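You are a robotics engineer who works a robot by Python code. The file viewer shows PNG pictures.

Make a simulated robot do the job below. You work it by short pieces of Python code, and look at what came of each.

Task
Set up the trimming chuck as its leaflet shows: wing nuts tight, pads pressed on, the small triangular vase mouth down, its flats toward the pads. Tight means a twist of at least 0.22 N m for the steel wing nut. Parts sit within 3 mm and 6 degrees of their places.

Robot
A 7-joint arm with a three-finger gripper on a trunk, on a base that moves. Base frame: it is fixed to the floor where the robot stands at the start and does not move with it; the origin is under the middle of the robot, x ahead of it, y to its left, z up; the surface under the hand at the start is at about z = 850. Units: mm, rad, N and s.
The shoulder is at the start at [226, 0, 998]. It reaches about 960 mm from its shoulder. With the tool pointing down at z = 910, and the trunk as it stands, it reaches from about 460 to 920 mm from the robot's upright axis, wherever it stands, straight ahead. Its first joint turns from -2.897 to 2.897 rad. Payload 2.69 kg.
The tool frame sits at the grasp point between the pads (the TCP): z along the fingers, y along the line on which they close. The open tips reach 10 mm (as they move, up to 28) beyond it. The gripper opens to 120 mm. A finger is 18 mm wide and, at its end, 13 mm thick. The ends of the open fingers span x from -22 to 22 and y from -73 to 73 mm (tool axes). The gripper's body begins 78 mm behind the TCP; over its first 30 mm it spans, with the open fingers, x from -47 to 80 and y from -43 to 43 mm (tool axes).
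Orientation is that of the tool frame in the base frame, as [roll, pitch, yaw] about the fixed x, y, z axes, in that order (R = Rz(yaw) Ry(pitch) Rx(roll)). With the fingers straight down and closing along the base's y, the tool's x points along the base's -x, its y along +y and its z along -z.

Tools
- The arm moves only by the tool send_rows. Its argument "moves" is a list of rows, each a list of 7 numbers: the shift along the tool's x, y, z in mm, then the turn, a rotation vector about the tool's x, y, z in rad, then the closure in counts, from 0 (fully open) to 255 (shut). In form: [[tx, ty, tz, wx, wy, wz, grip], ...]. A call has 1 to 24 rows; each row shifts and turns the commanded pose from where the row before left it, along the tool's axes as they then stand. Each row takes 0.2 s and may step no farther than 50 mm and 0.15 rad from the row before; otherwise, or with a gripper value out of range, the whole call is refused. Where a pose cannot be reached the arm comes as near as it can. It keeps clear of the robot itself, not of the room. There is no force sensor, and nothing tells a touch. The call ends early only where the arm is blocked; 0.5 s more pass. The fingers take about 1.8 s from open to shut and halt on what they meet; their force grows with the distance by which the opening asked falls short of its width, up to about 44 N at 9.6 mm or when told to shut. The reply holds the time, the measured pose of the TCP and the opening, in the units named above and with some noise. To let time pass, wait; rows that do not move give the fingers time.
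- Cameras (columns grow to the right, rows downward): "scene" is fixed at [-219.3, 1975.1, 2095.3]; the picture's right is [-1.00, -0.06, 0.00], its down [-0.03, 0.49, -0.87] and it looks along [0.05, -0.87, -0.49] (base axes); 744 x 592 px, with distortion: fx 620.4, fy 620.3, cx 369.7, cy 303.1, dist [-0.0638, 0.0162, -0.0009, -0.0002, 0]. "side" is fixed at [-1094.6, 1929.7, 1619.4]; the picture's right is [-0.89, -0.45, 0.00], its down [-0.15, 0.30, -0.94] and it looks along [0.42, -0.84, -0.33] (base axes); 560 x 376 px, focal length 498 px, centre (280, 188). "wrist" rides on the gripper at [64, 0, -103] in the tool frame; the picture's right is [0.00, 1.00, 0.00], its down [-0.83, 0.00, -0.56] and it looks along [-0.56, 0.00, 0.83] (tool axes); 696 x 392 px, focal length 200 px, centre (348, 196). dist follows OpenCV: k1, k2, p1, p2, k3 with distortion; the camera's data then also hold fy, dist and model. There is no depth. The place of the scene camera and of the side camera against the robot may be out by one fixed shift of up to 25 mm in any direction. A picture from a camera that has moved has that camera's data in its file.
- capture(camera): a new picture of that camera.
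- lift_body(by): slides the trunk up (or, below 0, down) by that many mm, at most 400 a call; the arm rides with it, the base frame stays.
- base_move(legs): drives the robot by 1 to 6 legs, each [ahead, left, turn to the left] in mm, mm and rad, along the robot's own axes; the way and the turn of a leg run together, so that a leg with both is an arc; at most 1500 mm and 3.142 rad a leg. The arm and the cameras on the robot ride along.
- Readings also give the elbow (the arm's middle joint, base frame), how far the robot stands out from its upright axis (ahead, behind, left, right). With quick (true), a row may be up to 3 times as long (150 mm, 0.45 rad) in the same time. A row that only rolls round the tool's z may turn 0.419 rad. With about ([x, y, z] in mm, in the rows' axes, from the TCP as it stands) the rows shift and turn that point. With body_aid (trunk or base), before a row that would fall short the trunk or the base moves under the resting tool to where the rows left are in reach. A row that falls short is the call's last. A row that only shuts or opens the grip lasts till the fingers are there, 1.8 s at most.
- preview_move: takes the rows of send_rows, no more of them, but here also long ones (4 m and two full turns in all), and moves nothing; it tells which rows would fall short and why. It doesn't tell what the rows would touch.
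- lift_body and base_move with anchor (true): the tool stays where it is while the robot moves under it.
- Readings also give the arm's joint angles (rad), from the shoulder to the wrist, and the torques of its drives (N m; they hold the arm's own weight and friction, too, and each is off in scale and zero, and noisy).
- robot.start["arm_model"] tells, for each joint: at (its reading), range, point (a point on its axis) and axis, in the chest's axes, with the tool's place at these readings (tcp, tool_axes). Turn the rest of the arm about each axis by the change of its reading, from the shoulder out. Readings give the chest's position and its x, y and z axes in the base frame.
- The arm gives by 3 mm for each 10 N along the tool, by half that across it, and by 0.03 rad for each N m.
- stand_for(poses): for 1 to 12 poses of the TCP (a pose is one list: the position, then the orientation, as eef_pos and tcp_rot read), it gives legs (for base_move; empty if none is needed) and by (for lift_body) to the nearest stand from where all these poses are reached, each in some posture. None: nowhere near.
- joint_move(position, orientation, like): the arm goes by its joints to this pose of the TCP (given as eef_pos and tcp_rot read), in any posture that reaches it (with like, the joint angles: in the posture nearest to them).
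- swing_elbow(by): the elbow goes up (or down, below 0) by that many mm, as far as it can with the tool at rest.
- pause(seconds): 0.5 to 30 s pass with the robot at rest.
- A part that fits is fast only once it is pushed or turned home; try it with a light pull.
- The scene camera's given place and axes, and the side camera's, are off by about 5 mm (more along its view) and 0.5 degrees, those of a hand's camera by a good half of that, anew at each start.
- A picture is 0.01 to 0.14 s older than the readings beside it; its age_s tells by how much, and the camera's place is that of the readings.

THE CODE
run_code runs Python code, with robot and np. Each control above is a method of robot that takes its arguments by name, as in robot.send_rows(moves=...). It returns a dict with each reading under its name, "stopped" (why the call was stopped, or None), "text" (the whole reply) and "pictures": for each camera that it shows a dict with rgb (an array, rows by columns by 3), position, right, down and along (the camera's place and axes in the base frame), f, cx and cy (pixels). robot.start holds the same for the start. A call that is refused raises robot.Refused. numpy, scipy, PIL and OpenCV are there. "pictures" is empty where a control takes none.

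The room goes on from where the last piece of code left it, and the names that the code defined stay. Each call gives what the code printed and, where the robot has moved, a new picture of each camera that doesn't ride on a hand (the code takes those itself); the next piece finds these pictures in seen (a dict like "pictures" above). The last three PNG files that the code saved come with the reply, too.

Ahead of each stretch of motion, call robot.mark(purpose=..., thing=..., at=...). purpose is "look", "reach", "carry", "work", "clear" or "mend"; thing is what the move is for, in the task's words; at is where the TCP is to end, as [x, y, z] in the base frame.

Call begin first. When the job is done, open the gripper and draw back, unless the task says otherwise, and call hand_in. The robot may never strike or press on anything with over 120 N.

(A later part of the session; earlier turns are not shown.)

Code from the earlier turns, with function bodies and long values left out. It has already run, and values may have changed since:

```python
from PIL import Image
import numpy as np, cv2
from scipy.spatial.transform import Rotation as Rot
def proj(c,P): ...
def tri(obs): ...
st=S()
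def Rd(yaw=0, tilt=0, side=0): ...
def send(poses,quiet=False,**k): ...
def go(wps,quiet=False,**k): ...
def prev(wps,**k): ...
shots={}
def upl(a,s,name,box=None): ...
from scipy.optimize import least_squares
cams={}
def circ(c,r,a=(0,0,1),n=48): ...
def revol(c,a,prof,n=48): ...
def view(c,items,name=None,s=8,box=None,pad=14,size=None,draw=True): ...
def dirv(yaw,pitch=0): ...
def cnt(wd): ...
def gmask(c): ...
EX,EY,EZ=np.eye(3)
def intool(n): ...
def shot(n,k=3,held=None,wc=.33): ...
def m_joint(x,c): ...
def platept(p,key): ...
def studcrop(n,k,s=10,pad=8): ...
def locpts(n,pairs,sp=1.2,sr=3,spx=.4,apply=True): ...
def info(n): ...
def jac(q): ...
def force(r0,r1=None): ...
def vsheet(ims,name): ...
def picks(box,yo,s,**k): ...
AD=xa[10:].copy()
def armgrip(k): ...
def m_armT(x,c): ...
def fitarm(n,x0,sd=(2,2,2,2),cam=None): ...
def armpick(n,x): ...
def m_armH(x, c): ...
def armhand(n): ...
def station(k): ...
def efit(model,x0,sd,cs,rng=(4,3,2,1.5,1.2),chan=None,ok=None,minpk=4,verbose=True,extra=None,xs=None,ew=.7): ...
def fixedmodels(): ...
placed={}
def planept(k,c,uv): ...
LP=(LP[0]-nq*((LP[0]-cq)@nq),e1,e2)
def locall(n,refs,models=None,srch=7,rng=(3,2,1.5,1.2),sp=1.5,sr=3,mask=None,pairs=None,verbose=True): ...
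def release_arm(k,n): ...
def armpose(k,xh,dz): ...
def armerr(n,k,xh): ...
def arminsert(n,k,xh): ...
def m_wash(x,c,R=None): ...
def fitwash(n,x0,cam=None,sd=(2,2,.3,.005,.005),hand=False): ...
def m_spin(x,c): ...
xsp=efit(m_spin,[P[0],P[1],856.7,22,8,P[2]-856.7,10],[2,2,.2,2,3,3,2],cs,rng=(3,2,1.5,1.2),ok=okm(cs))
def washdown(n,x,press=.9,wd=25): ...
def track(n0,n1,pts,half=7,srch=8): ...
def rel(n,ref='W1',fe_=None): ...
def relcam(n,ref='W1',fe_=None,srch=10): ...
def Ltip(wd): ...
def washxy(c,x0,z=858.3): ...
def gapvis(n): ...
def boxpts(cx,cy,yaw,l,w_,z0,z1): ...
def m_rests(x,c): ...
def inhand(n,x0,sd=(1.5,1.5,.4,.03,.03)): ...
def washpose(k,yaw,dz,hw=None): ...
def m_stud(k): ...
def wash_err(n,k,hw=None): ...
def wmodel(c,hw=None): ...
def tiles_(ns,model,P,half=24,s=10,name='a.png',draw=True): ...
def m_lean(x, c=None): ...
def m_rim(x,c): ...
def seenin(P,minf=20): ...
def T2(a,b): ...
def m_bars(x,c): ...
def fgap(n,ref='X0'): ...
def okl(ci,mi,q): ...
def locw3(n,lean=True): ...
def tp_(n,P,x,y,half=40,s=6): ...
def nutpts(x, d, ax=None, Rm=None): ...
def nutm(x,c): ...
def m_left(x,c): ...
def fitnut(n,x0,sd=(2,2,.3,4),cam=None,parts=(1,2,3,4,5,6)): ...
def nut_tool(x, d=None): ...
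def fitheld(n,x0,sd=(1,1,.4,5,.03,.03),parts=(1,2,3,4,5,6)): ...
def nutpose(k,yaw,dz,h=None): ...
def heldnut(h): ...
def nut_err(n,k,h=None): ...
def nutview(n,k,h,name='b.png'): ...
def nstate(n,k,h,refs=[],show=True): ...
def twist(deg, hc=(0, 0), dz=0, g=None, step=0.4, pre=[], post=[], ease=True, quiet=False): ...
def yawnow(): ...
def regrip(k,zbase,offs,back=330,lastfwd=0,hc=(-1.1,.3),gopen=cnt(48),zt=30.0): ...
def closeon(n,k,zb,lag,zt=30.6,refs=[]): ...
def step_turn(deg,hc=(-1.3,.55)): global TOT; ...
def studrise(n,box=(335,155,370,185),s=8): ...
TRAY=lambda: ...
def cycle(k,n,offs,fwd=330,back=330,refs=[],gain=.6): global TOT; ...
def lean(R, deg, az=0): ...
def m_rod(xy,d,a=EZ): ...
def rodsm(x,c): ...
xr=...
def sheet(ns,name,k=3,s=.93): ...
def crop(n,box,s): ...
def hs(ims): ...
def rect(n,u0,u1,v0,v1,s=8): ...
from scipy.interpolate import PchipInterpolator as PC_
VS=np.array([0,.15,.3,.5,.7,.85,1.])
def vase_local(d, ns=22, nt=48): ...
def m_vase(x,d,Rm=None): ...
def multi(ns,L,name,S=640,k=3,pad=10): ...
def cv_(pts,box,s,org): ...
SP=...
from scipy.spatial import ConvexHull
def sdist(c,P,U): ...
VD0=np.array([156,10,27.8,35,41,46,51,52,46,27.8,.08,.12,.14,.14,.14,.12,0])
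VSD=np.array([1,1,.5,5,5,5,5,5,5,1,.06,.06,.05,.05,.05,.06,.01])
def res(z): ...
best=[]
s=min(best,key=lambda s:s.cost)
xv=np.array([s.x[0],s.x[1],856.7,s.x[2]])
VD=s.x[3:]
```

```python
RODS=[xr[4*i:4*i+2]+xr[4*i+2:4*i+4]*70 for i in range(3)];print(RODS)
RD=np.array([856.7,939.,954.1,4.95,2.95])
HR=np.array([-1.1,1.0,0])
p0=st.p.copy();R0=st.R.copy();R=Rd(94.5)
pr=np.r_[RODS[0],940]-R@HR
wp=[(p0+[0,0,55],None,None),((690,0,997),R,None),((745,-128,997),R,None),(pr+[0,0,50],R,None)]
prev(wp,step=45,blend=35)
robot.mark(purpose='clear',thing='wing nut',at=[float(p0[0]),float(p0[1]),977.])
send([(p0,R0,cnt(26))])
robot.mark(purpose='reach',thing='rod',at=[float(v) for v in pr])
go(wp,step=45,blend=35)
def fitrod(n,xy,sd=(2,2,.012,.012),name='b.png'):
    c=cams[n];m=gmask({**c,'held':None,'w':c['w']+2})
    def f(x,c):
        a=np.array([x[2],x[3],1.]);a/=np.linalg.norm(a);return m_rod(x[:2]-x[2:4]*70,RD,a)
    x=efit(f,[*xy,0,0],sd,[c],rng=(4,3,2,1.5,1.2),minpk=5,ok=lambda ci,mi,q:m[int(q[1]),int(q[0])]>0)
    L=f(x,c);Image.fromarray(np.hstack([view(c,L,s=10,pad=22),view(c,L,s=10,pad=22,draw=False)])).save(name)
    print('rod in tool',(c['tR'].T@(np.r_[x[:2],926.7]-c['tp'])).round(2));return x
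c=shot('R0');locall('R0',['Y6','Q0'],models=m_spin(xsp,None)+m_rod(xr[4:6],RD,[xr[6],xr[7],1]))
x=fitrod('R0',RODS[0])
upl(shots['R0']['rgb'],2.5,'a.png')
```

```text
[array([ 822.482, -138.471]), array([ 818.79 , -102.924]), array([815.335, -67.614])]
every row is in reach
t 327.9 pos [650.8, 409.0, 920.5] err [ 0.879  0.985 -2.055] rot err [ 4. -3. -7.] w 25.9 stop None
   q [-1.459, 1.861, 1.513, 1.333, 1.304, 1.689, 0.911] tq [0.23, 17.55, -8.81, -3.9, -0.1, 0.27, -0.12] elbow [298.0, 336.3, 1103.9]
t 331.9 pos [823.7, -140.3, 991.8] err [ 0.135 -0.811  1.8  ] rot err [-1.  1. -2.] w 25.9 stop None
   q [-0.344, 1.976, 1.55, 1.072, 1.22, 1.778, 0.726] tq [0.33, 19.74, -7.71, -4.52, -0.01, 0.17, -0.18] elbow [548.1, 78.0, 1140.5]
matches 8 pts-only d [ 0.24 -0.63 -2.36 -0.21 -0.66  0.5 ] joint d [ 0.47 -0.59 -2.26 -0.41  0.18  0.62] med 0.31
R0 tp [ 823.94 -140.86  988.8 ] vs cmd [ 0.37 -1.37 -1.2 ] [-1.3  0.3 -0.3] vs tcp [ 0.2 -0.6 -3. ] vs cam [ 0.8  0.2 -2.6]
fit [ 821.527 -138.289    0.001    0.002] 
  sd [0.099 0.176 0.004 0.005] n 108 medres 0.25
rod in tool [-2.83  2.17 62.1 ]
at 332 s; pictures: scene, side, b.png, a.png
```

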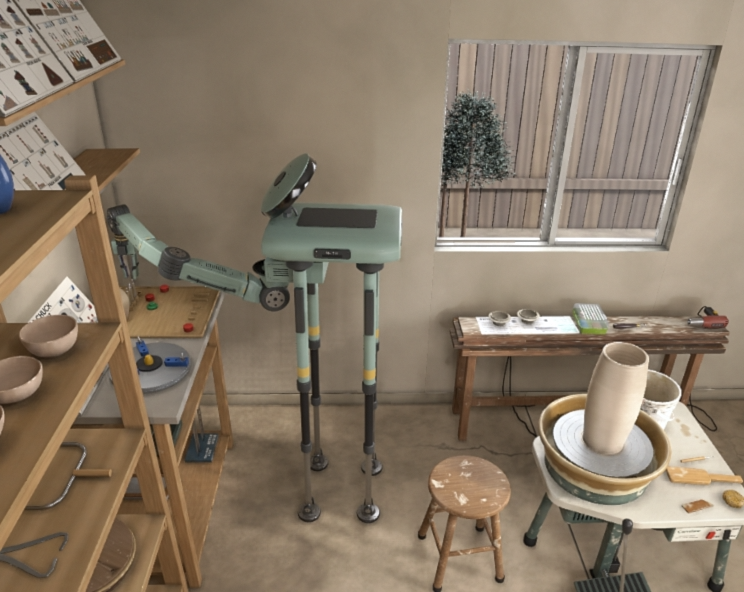

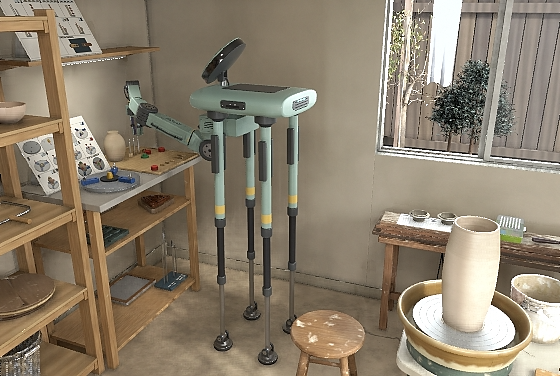

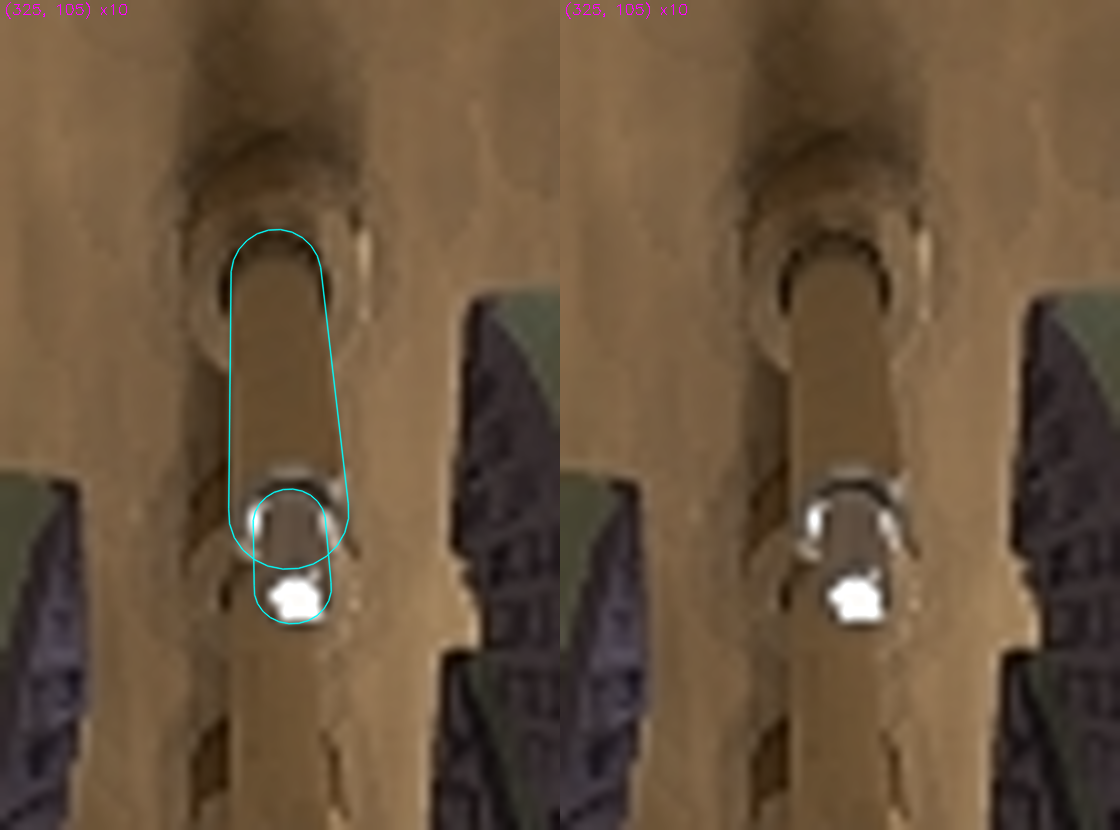

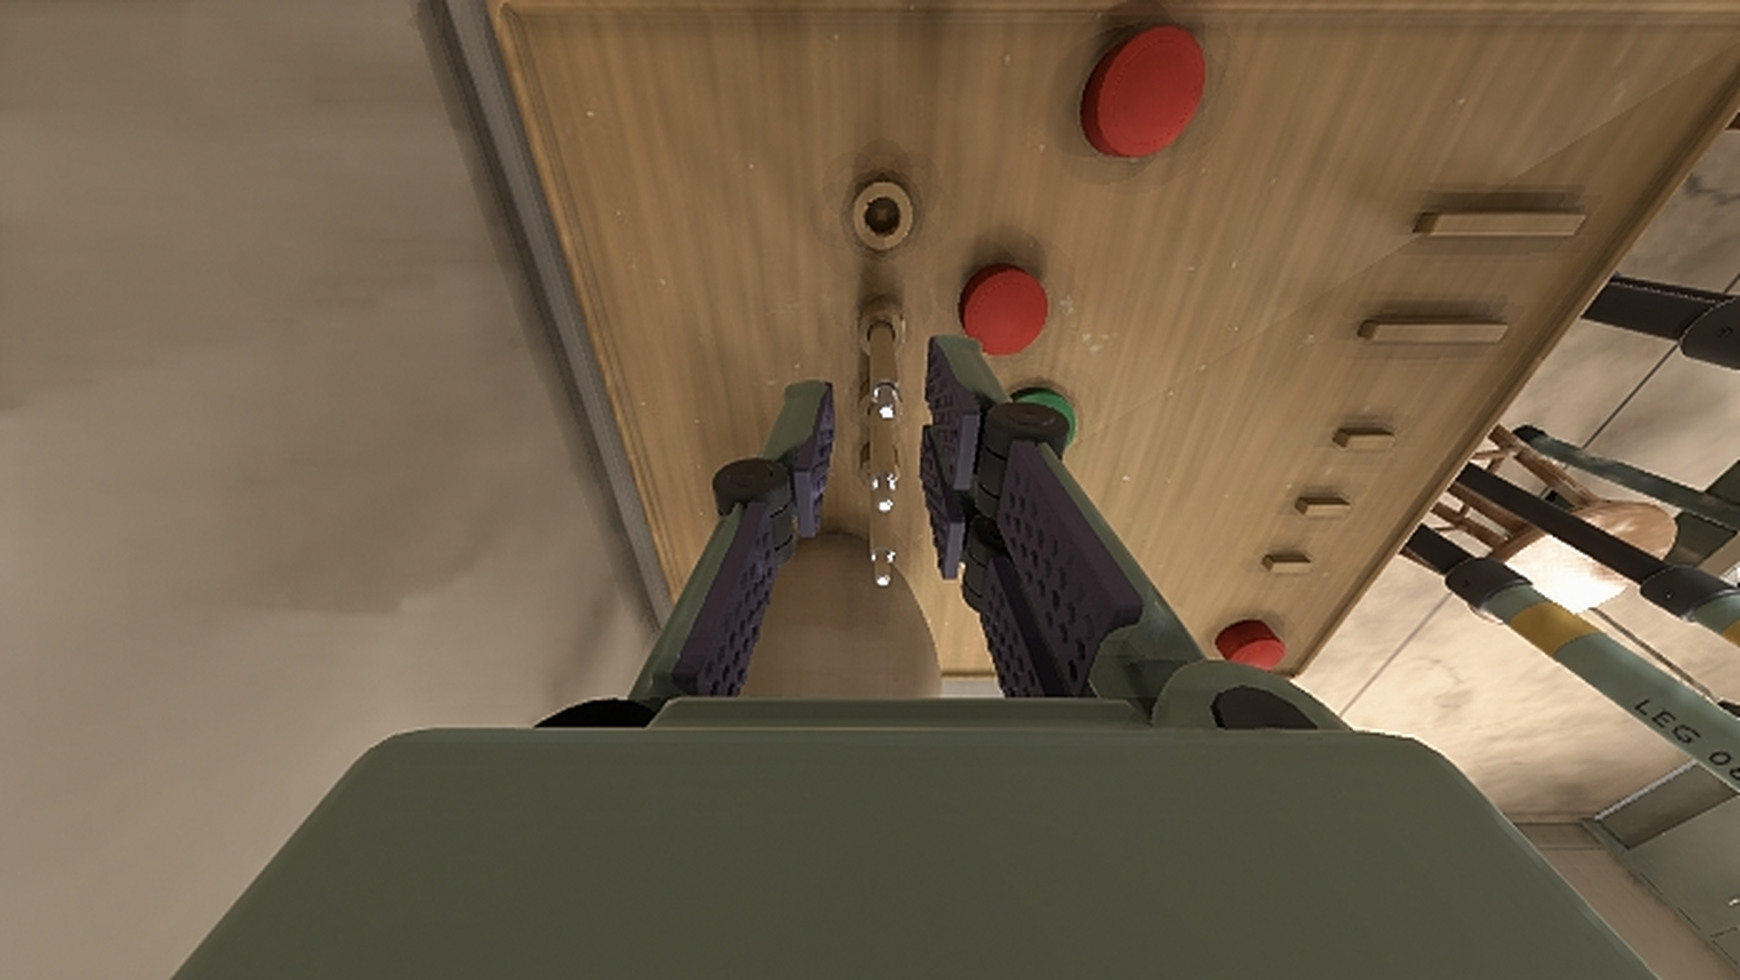

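```python
def rod_t(n,x): c=cams[n];return c['tR'].T@(np.r_[x[:2],926.7]-c['tp'])
t=rod_t('R0',x);d=(t-[-1.1,1.0,13.3])*[.8,.8,1]
go([(st.p+st.R@(d*[1,1,.3]),None,None),(st.p+st.R@d,None,cnt(20))],step=22,blend=5)
c=shot('R1');locall('R1',['Y6','R0'],models=m_spin(xsp,None))
x=fitrod('R1',x[:2],sd=(1,1,.006,.006))
```

```text
t 333.2 pos [820.9, -139.0, 940.6] err [-1.619 -0.818 -0.605] rot err [ 1. -2. -2.] w 20.3 stop None
   q [-0.393, 1.916, 1.573, 1.189, 1.25, 1.696, 0.679] tq [0.08, 18.43, -8.63, -3.93, -0.16, 0.17, -0.18] elbow [552.1, 97.5, 1117.4]
matches 19 pts-only d [ 0.72  0.23 -1.74 -0.21  0.02  0.07] joint d [ 0.72  0.23 -1.74 -0.21  0.02  0.07] med 0.21
R1 tp [ 821.91 -138.48  939.07] vs cmd [-0.61 -0.3  -2.14] [-0.1 -1.5 -0.4] vs tcp [ 1.   0.5 -1.5] vs cam [ 1.7  0.5 -1.5]
fit [ 821.437 -138.532   -0.001   -0.004] 
  sd [0.061 0.123 0.002 0.003] n 156 medres 0.23
rod in tool [ 0.01  0.49 12.36]
at 333 s; pictures: scene, side, b.png
```

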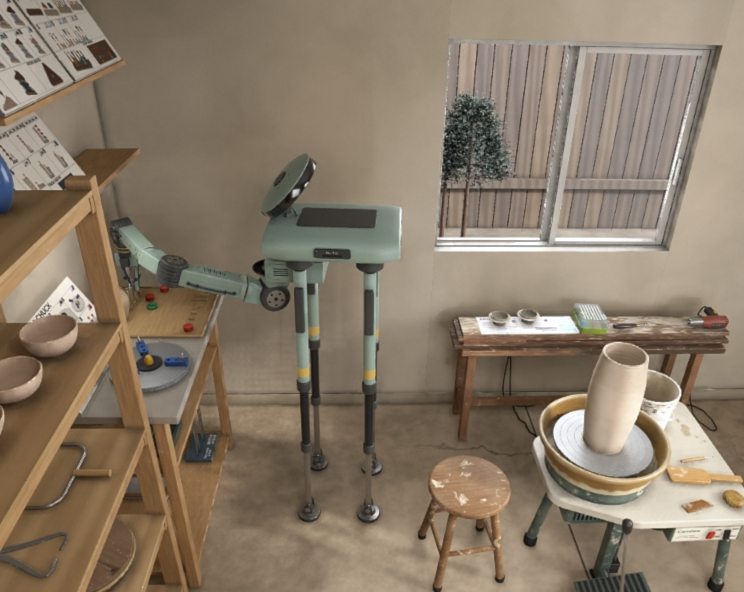

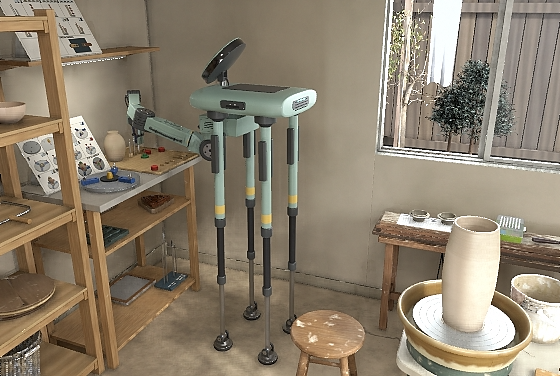

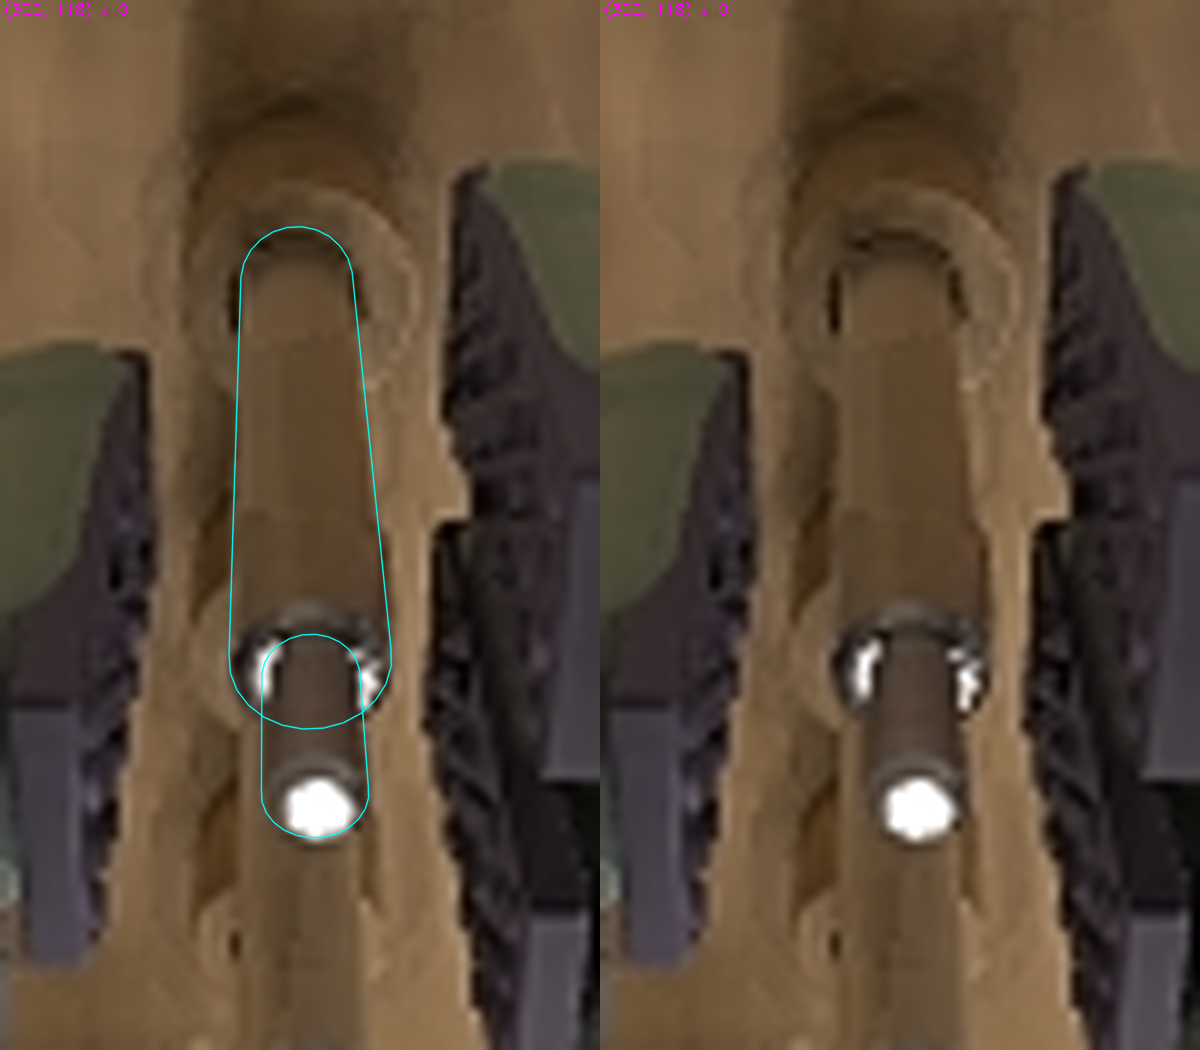

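```python
t=rod_t('R1',x);d=(t-[-.7,1.0,0])*[.8,.8,0]
q=st.p+st.R@d
send([(q,st.R,cnt(14)),(q,st.R,255)])
def rod_tool(h):
    # h: bottom centre in tool (x,y,z), slopes of the axis going up (dx,dy per mm)
    a=np.array([h[3],h[4],-1.]);a/=np.linalg.norm(a);C=np.array(h[:3])
    return [('hull',revol(C,a,[(0,4.3),(.7,4.95),(82.3,4.95)],24)),('hull',revol(C,a,[(84.3,2.95),(96.8,2.95),(97.4,2.35)],24)),('loop',circ(C+a*97.4,2.3,a,16))]
def heldrod(h): return np.vstack([P for k,P in rod_tool(h)])
c=shot('R2',held=heldrod([-.7,1,82.4,0,0]));locall('R2',['R1','R0'],models=m_spin(xsp,None))
zb=c['tp'][2]-856.7;print(zb)
hR=np.array([-.7,1,zb,0,0])
ct=intool('R2');L=rod_tool(hR)
Image.fromarray(np.hstack([view(ct,L,s=10,pad=22),view(ct,L,s=10,pad=22,draw=False)])).save('a.png')
```

```text
t 334.7 pos [822.4, -138.6, 942.0] err [-0.57   0.12   0.795] rot err [ 1. -2. -2.] w 6.9 stop None
   q [-0.389, 1.918, 1.573, 1.182, 1.25, 1.698, 0.682] tq [0.59, 19.04, -8.29, -4.24, -0.03, 0.23, -0.17] elbow [553.3, 95.4, 1120.3]
matches 39 pts-only d [ 0.15 -0.3  -1.47  1.32 -1.52  0.63] joint d [ 0.15 -0.3  -1.47  1.32 -1.52  0.63] med 0.24
R2 tp [ 822.48 -138.4   939.95] vs cmd [-0.49  0.33 -1.25] [ 1.6 -2.5 -0.5] vs tcp [ 0.1  0.2 -2. ] vs cam [ 0.9 -1.4 -1.1]
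83.25322181182912
at 335 s; pictures: scene, side, a.png
```

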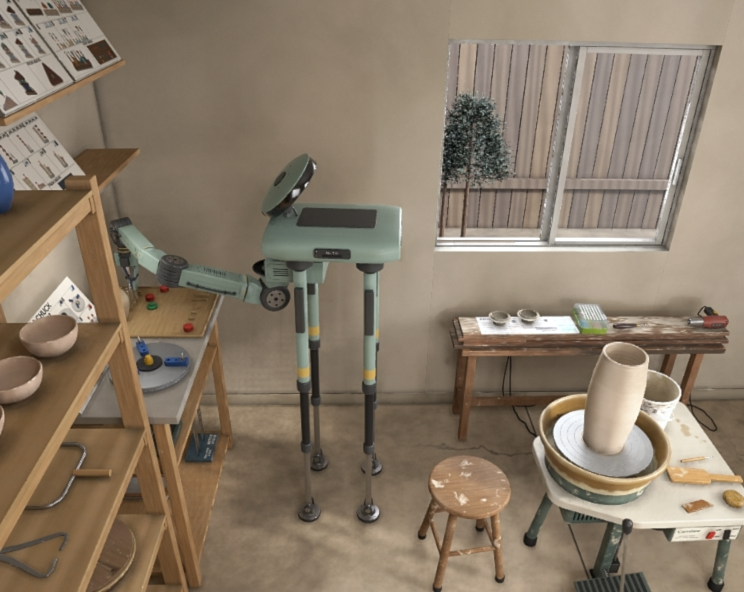

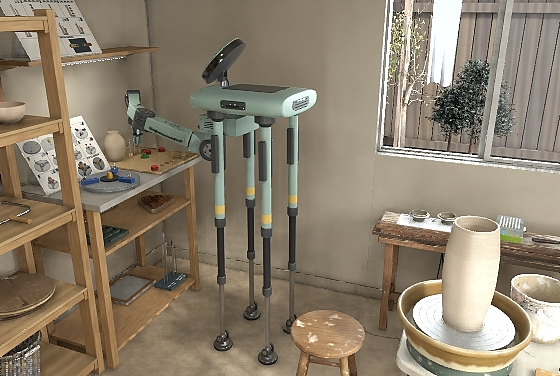

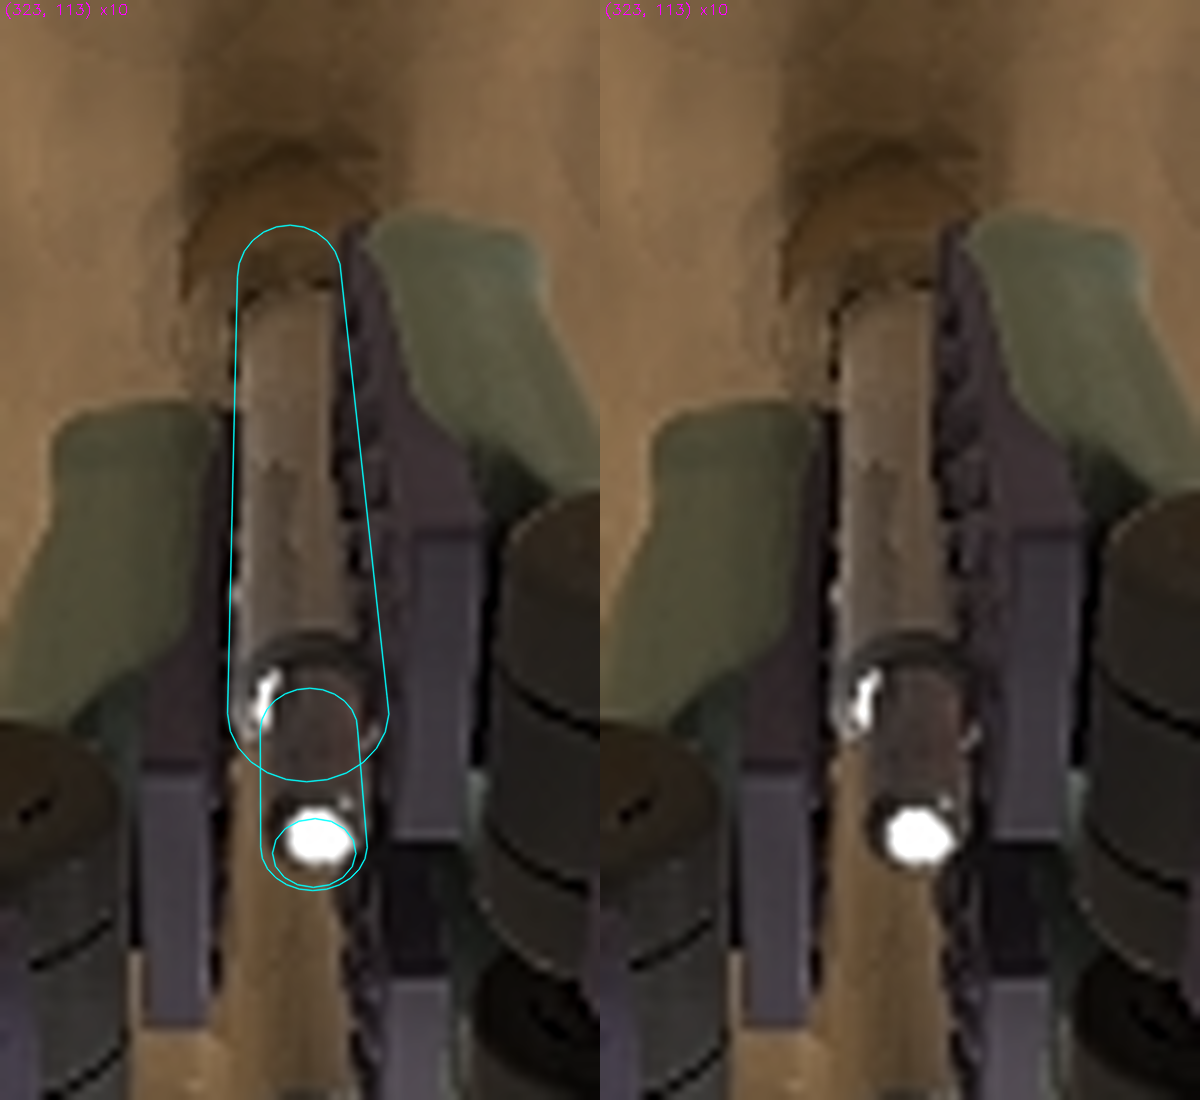

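```python
HO={k:np.r_[np.array(placed['arm'+k][:2],float)+AD[6]*dirv(placed['arm'+k][3])[:2],887.7] for k in 'ABC'};print(HO)
hR=np.array([.2,1.1,83.0,0,0]);R=st.R.copy();q=st.p.copy()
p=HO['C']+[0,0,7]-R@hR[:3]
robot.mark(purpose='carry',thing='rod',at=[float(v) for v in p-[0,0,25]])
go([(q+[0,0,32],None,None),(q+[-20,0,62],None,None),((735,-120,1015),None,None),((685,80,1016),None,None),(p+[4,-15,34],None,None),(p,None,None)],step=45,blend=18)
def fitheldrod(n,h,sd=(.7,.7,.4,.006,.006),name='a.png'):
    c=intool(n);m=gmask({**c,'held':None,'w':c['w']+3})
    x=efit(lambda x,c:rod_tool(x),h,sd,[c],rng=(2.5,2,1.5,1.2),minpk=6,ok=lambda ci,mi,q:m[int(q[1]),int(q[0])]>0 or (mi>0))
    return x
def holeview(n,k,h,name='b.png',s=14):
    c=cams[n];L=[('loop',circ(HO[k],5.2)),('loop',circ(HO[k],6.2))]+[(kk,P@c['tR'].T+c['tp']) for kk,P in rod_tool(h)]
    Image.fromarray(np.hstack([view(c,L,s=s,box=(322,115,385,210)),view(c,L,s=s,box=(322,115,385,210),draw=False)])).save(name)
def rstate(n,k,h,refs=[],fit=True):
    c=shot(n,held=heldrod(h));locall(n,refs,verbose=False);s=shots[n]
    h2=fitheldrod(n,h) if fit else h
    e=c['tp']+c['tR']@h2[:3]-HO[k];a=c['tR']@np.array([h2[3],h2[4],-1])
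    print('rod bottom rel hole',e.round(2),'tool',(c['tR'].T@e).round(2),'lean mrad',(a[:2]*1e3).round(1),'true-cmd',(c['tp']-s['cp']).round(2))
    holeview(n,k,h2);return h2,e
hR2,e=rstate('R3','C',hR)
upl(shots['R3']['rgb'],2.5,'a.png')
```

```text
{'A': array([533.882, 298.456, 887.7  ]), 'B': array([637.924, 249.276, 887.7  ]), 'C': array([628.494, 363.968, 887.7  ])}
t 338.3 pos [628.9, 363.3, 975.7] err [-0.675 -0.954 -2.   ] rot err [ 2.  3. -3.] w 6.9 stop None
   q [-1.501, 1.854, 1.321, 1.461, 1.307, 1.841, 1.466] tq [0.37, 17.35, -9.48, -2.92, 0.04, 0.23, -0.19] elbow [284.0, 341.6, 1108.0]
fit [ 0.826  0.994 83.039 -0.     0.002] 
  sd [0.276 0.227 0.375 0.003 0.003] n 111 medres 0.26
rod bottom rel hole [-0.03 -2.69  5.4 ] tool [ 2.67  0.25 -5.4 ] lean mrad [-0.1 -0.2] true-cmd [-0.05 -2.11 -1.57]
at 338 s; pictures: scene, side, b.png, a.png
```

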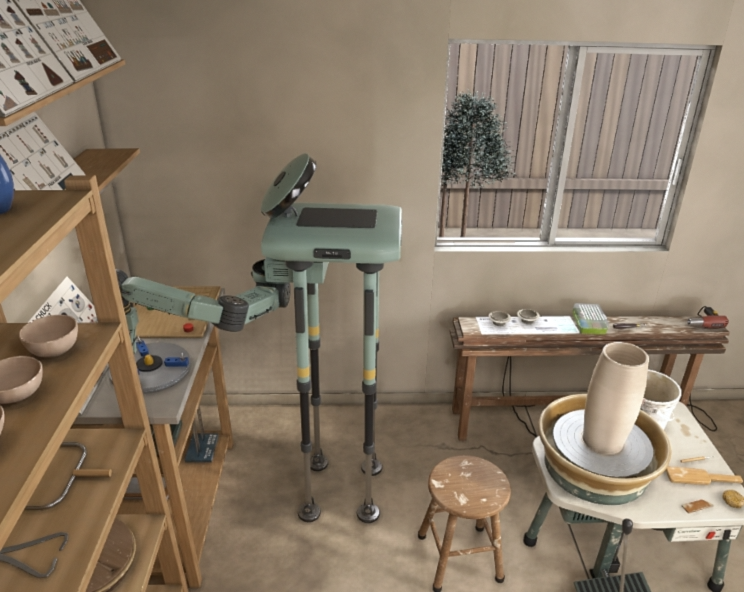

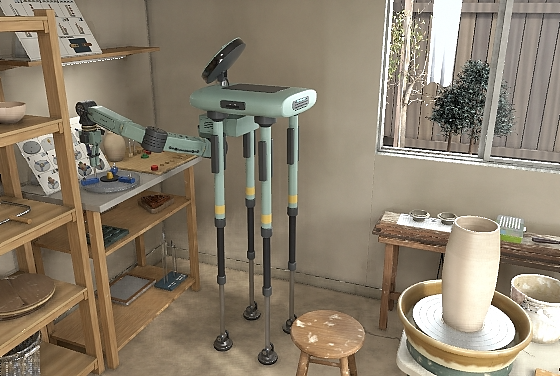

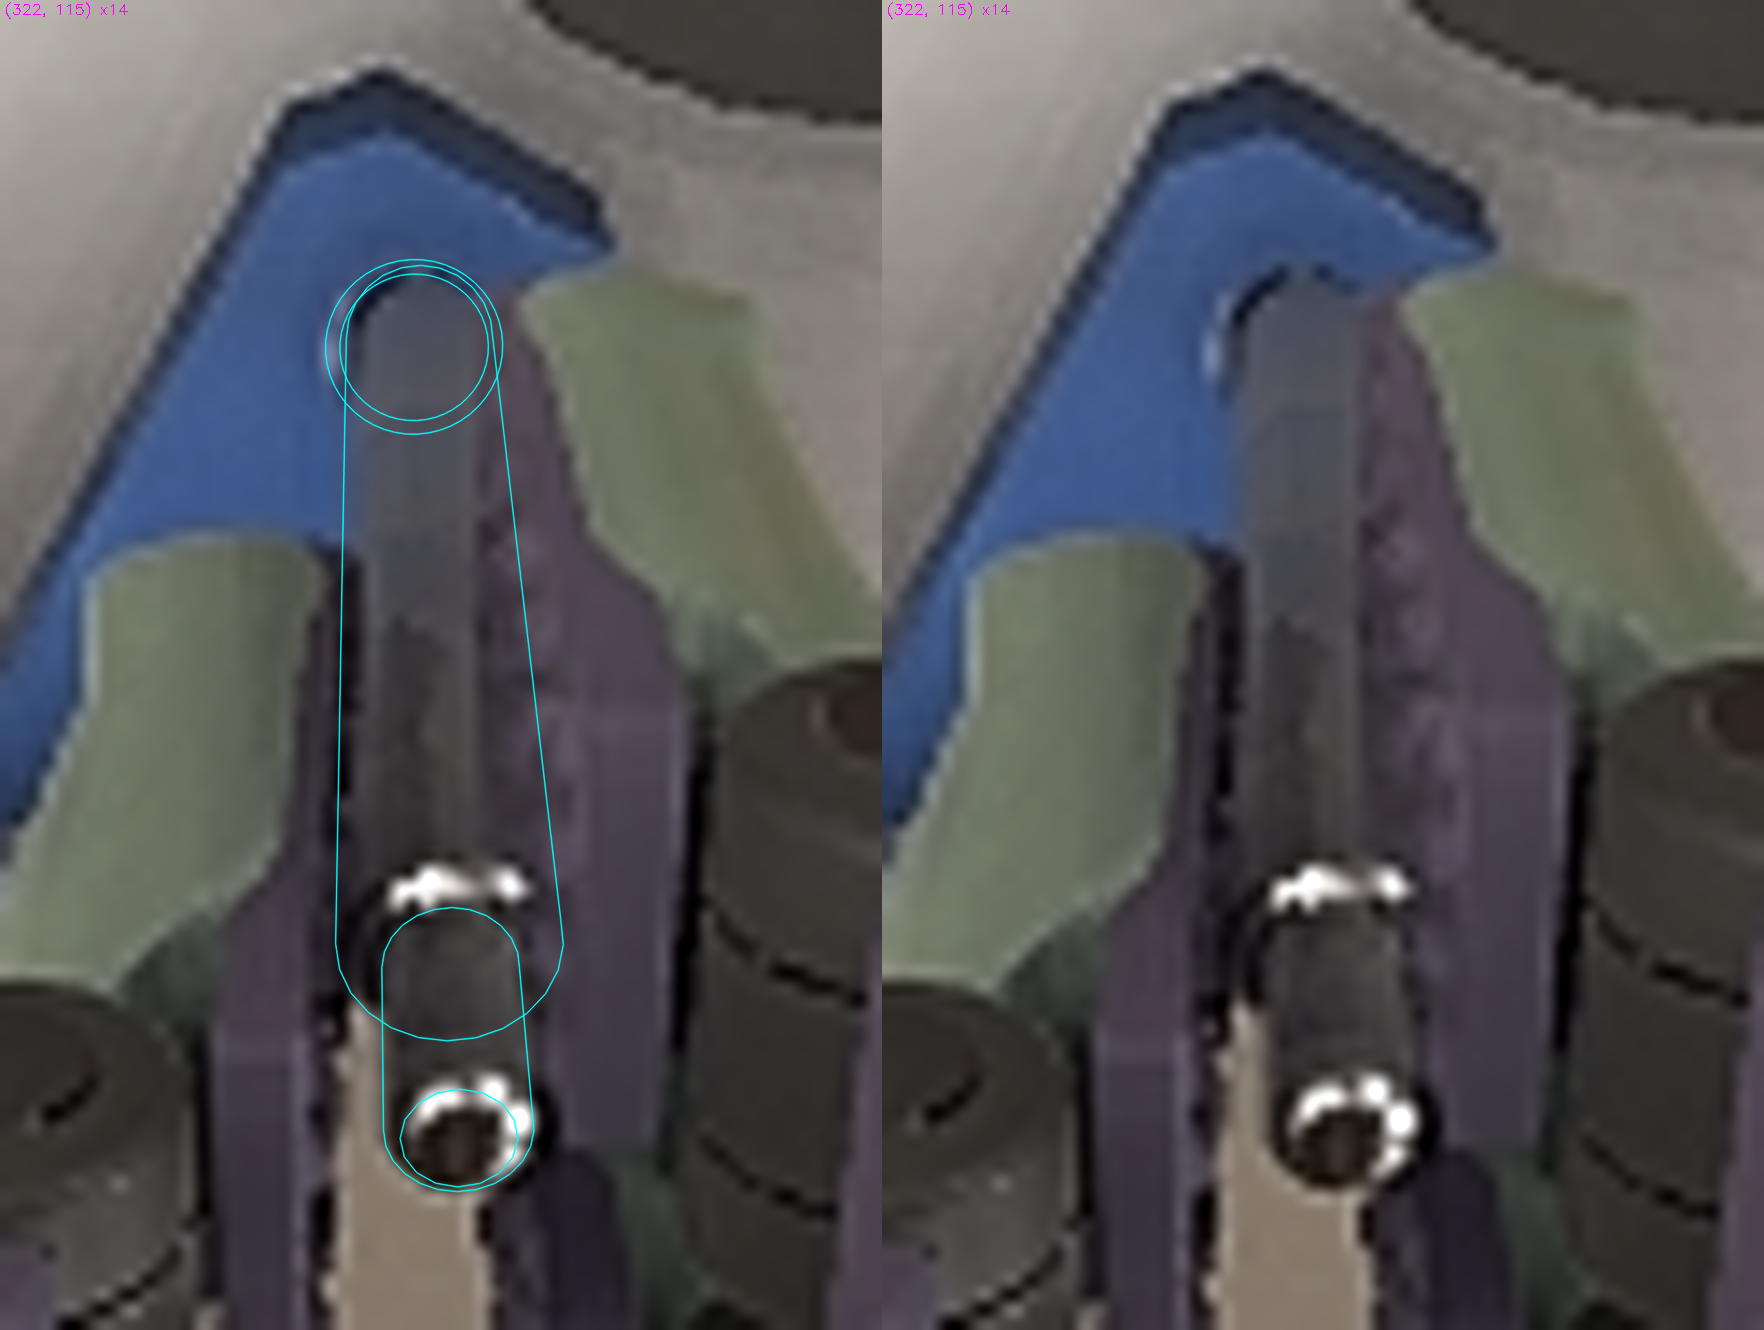

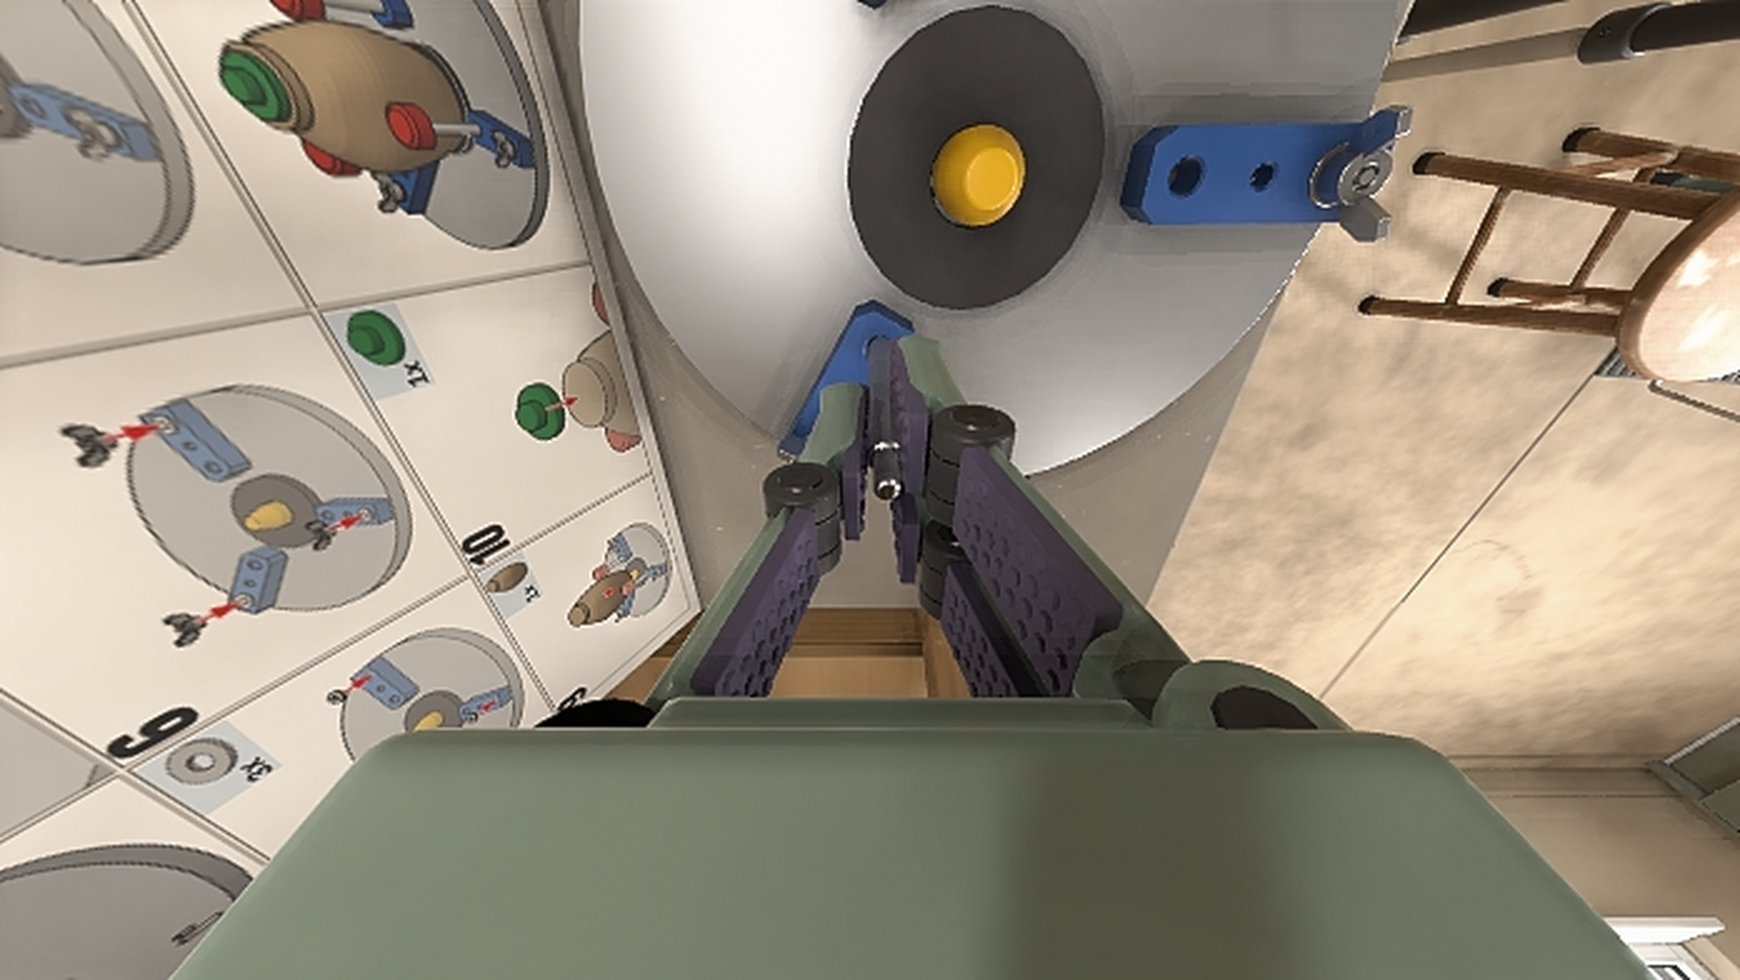

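```python
hR=np.array([.45,1.15,83.0,0,0])
send([(st.p+[0.1,2.0,-3.6],st.R,st.g)])
hR2,e=rstate('R4','C',hR,fit=False)
```

```text
t 338.9 pos [630.6, 364.5, 973.1] err [ 0.925 -1.754 -1.   ] rot err [ 2.  3. -3.] w 6.9 stop None
   q [-1.499, 1.85, 1.326, 1.459, 1.312, 1.838, 1.468] tq [0.13, 16.17, -8.95, -3.83, -0.05, 0.16, -0.17] elbow [282.0, 339.7, 1105.5]
rod bottom rel hole [ 1.1  -1.06  1.95] tool [ 1.14 -1.01 -1.95] lean mrad [ 1.9 -1. ] true-cmd [ 1.19 -2.89 -1.45]
at 339 s; pictures: scene, side, b.png
```

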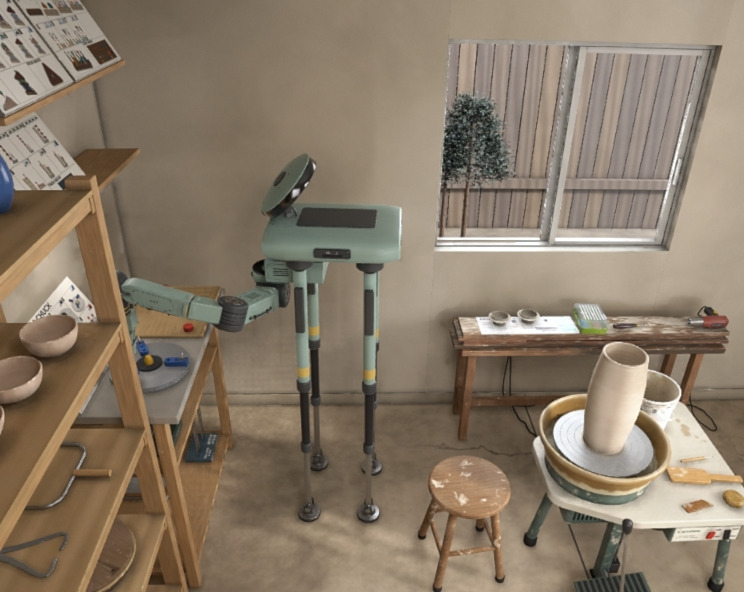

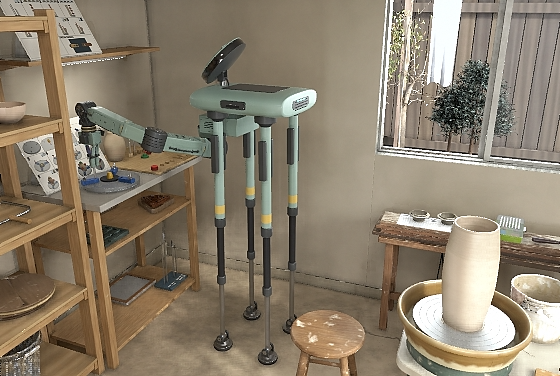

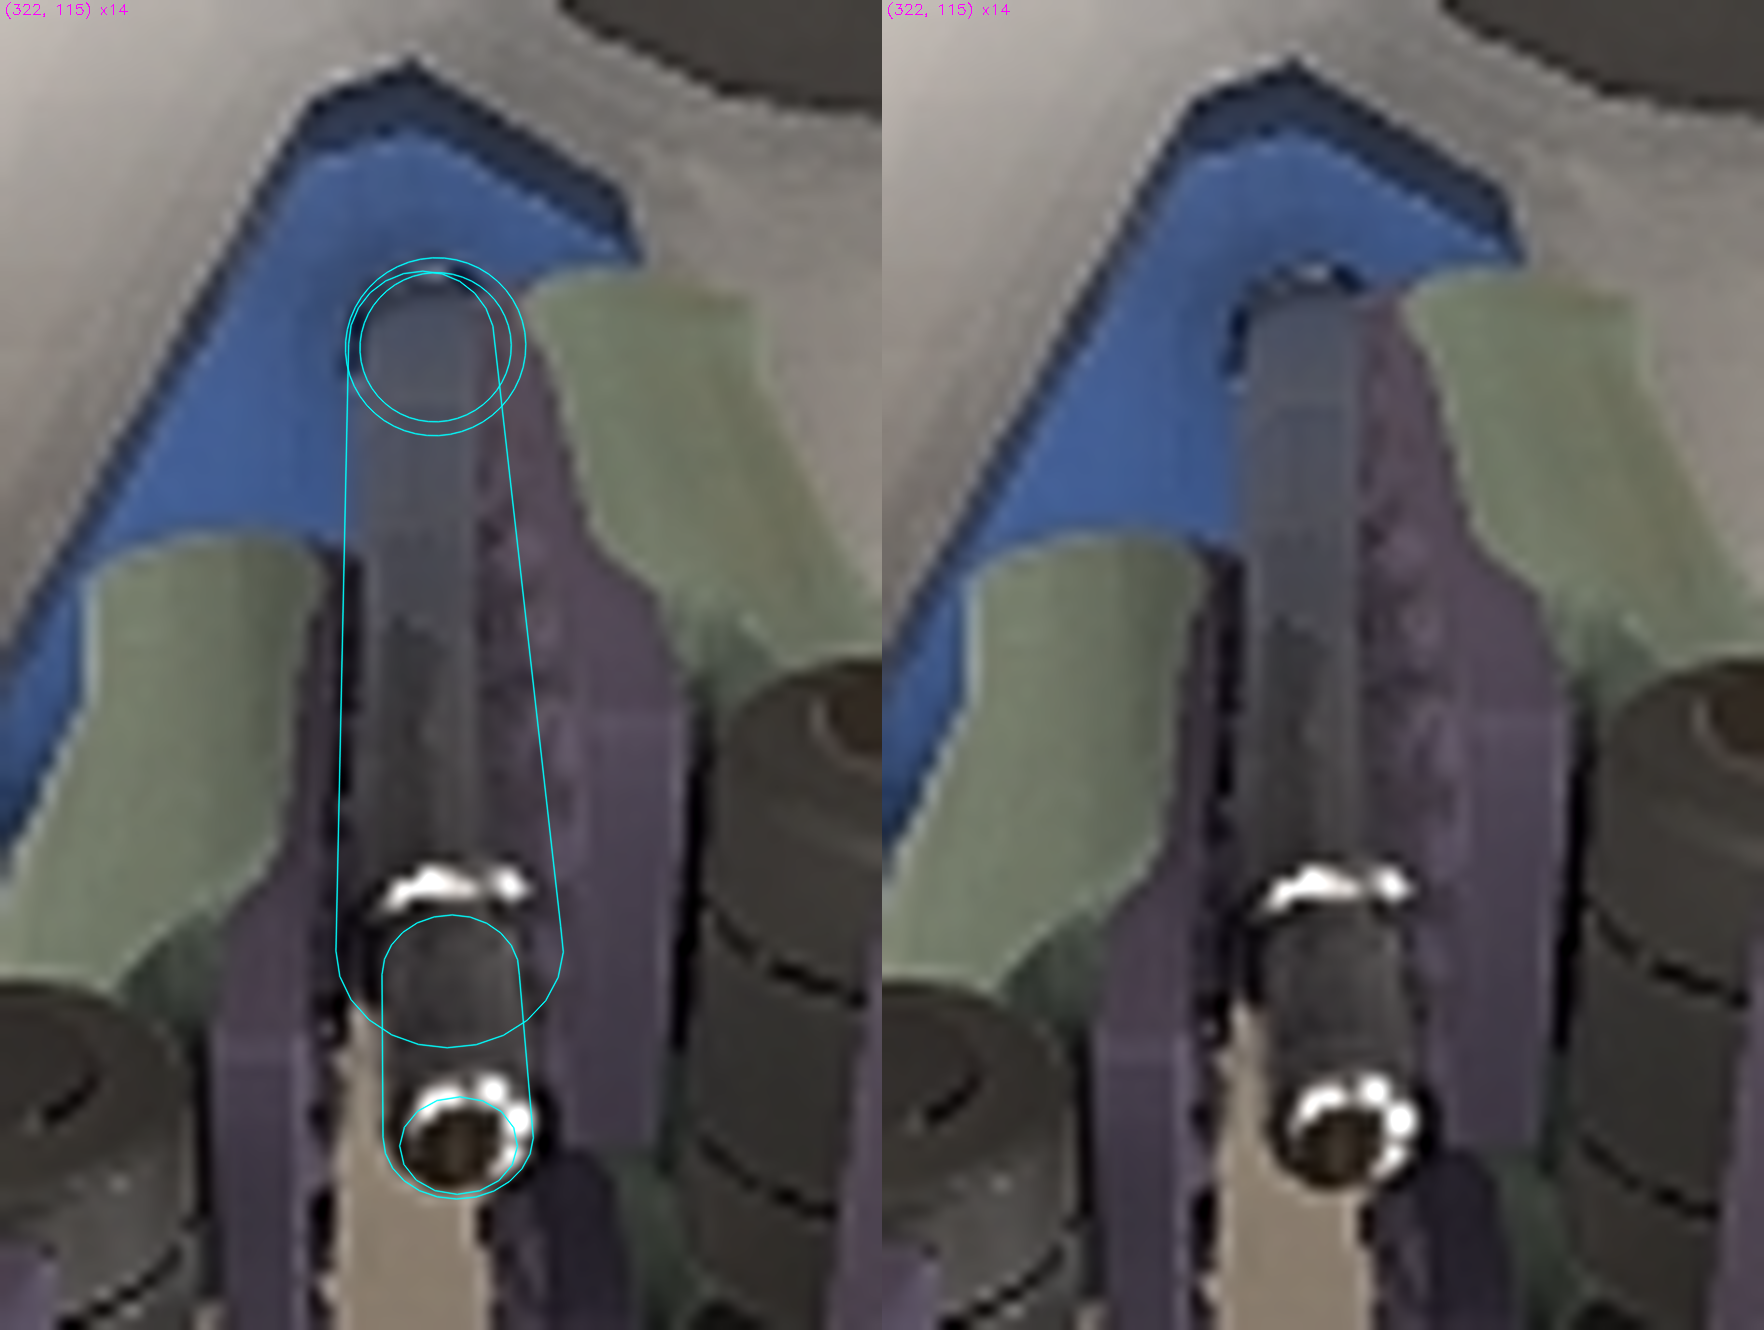

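```python
r0=st.last;p0=st.p.copy()
send([(p0+[-.8,.8,-dz],st.R,st.g) for dz in (1.,4,8)])
force(r0)
hR2,e=rstate('R5','C',hR,fit=False)
```

```text
t 339.9 pos [630.8, 367.0, 963.2] err [ 1.925 -0.054 -2.9  ] rot err [-7.  5. -5.] w 6.9 stop None
   q [-1.503, 1.836, 1.335, 1.463, 1.318, 1.829, 1.471] tq [-0.2, 17.06, -8.88, -4.74, 0.64, 0.21, -0.07] elbow [282.2, 339.5, 1099.3]
  force on hand [-0.1 -2.8 -1. ] dtq [-0.33  0.89  0.07 -0.91  0.69  0.05  0.1 ]
rod bottom rel hole [ 0.9  -0.21 -6.57] tool [ 0.25 -0.9   6.56] lean mrad [3.1 4. ] true-cmd [ 1.89 -2.43 -1.97]
at 340 s; pictures: scene, side, b.png
```

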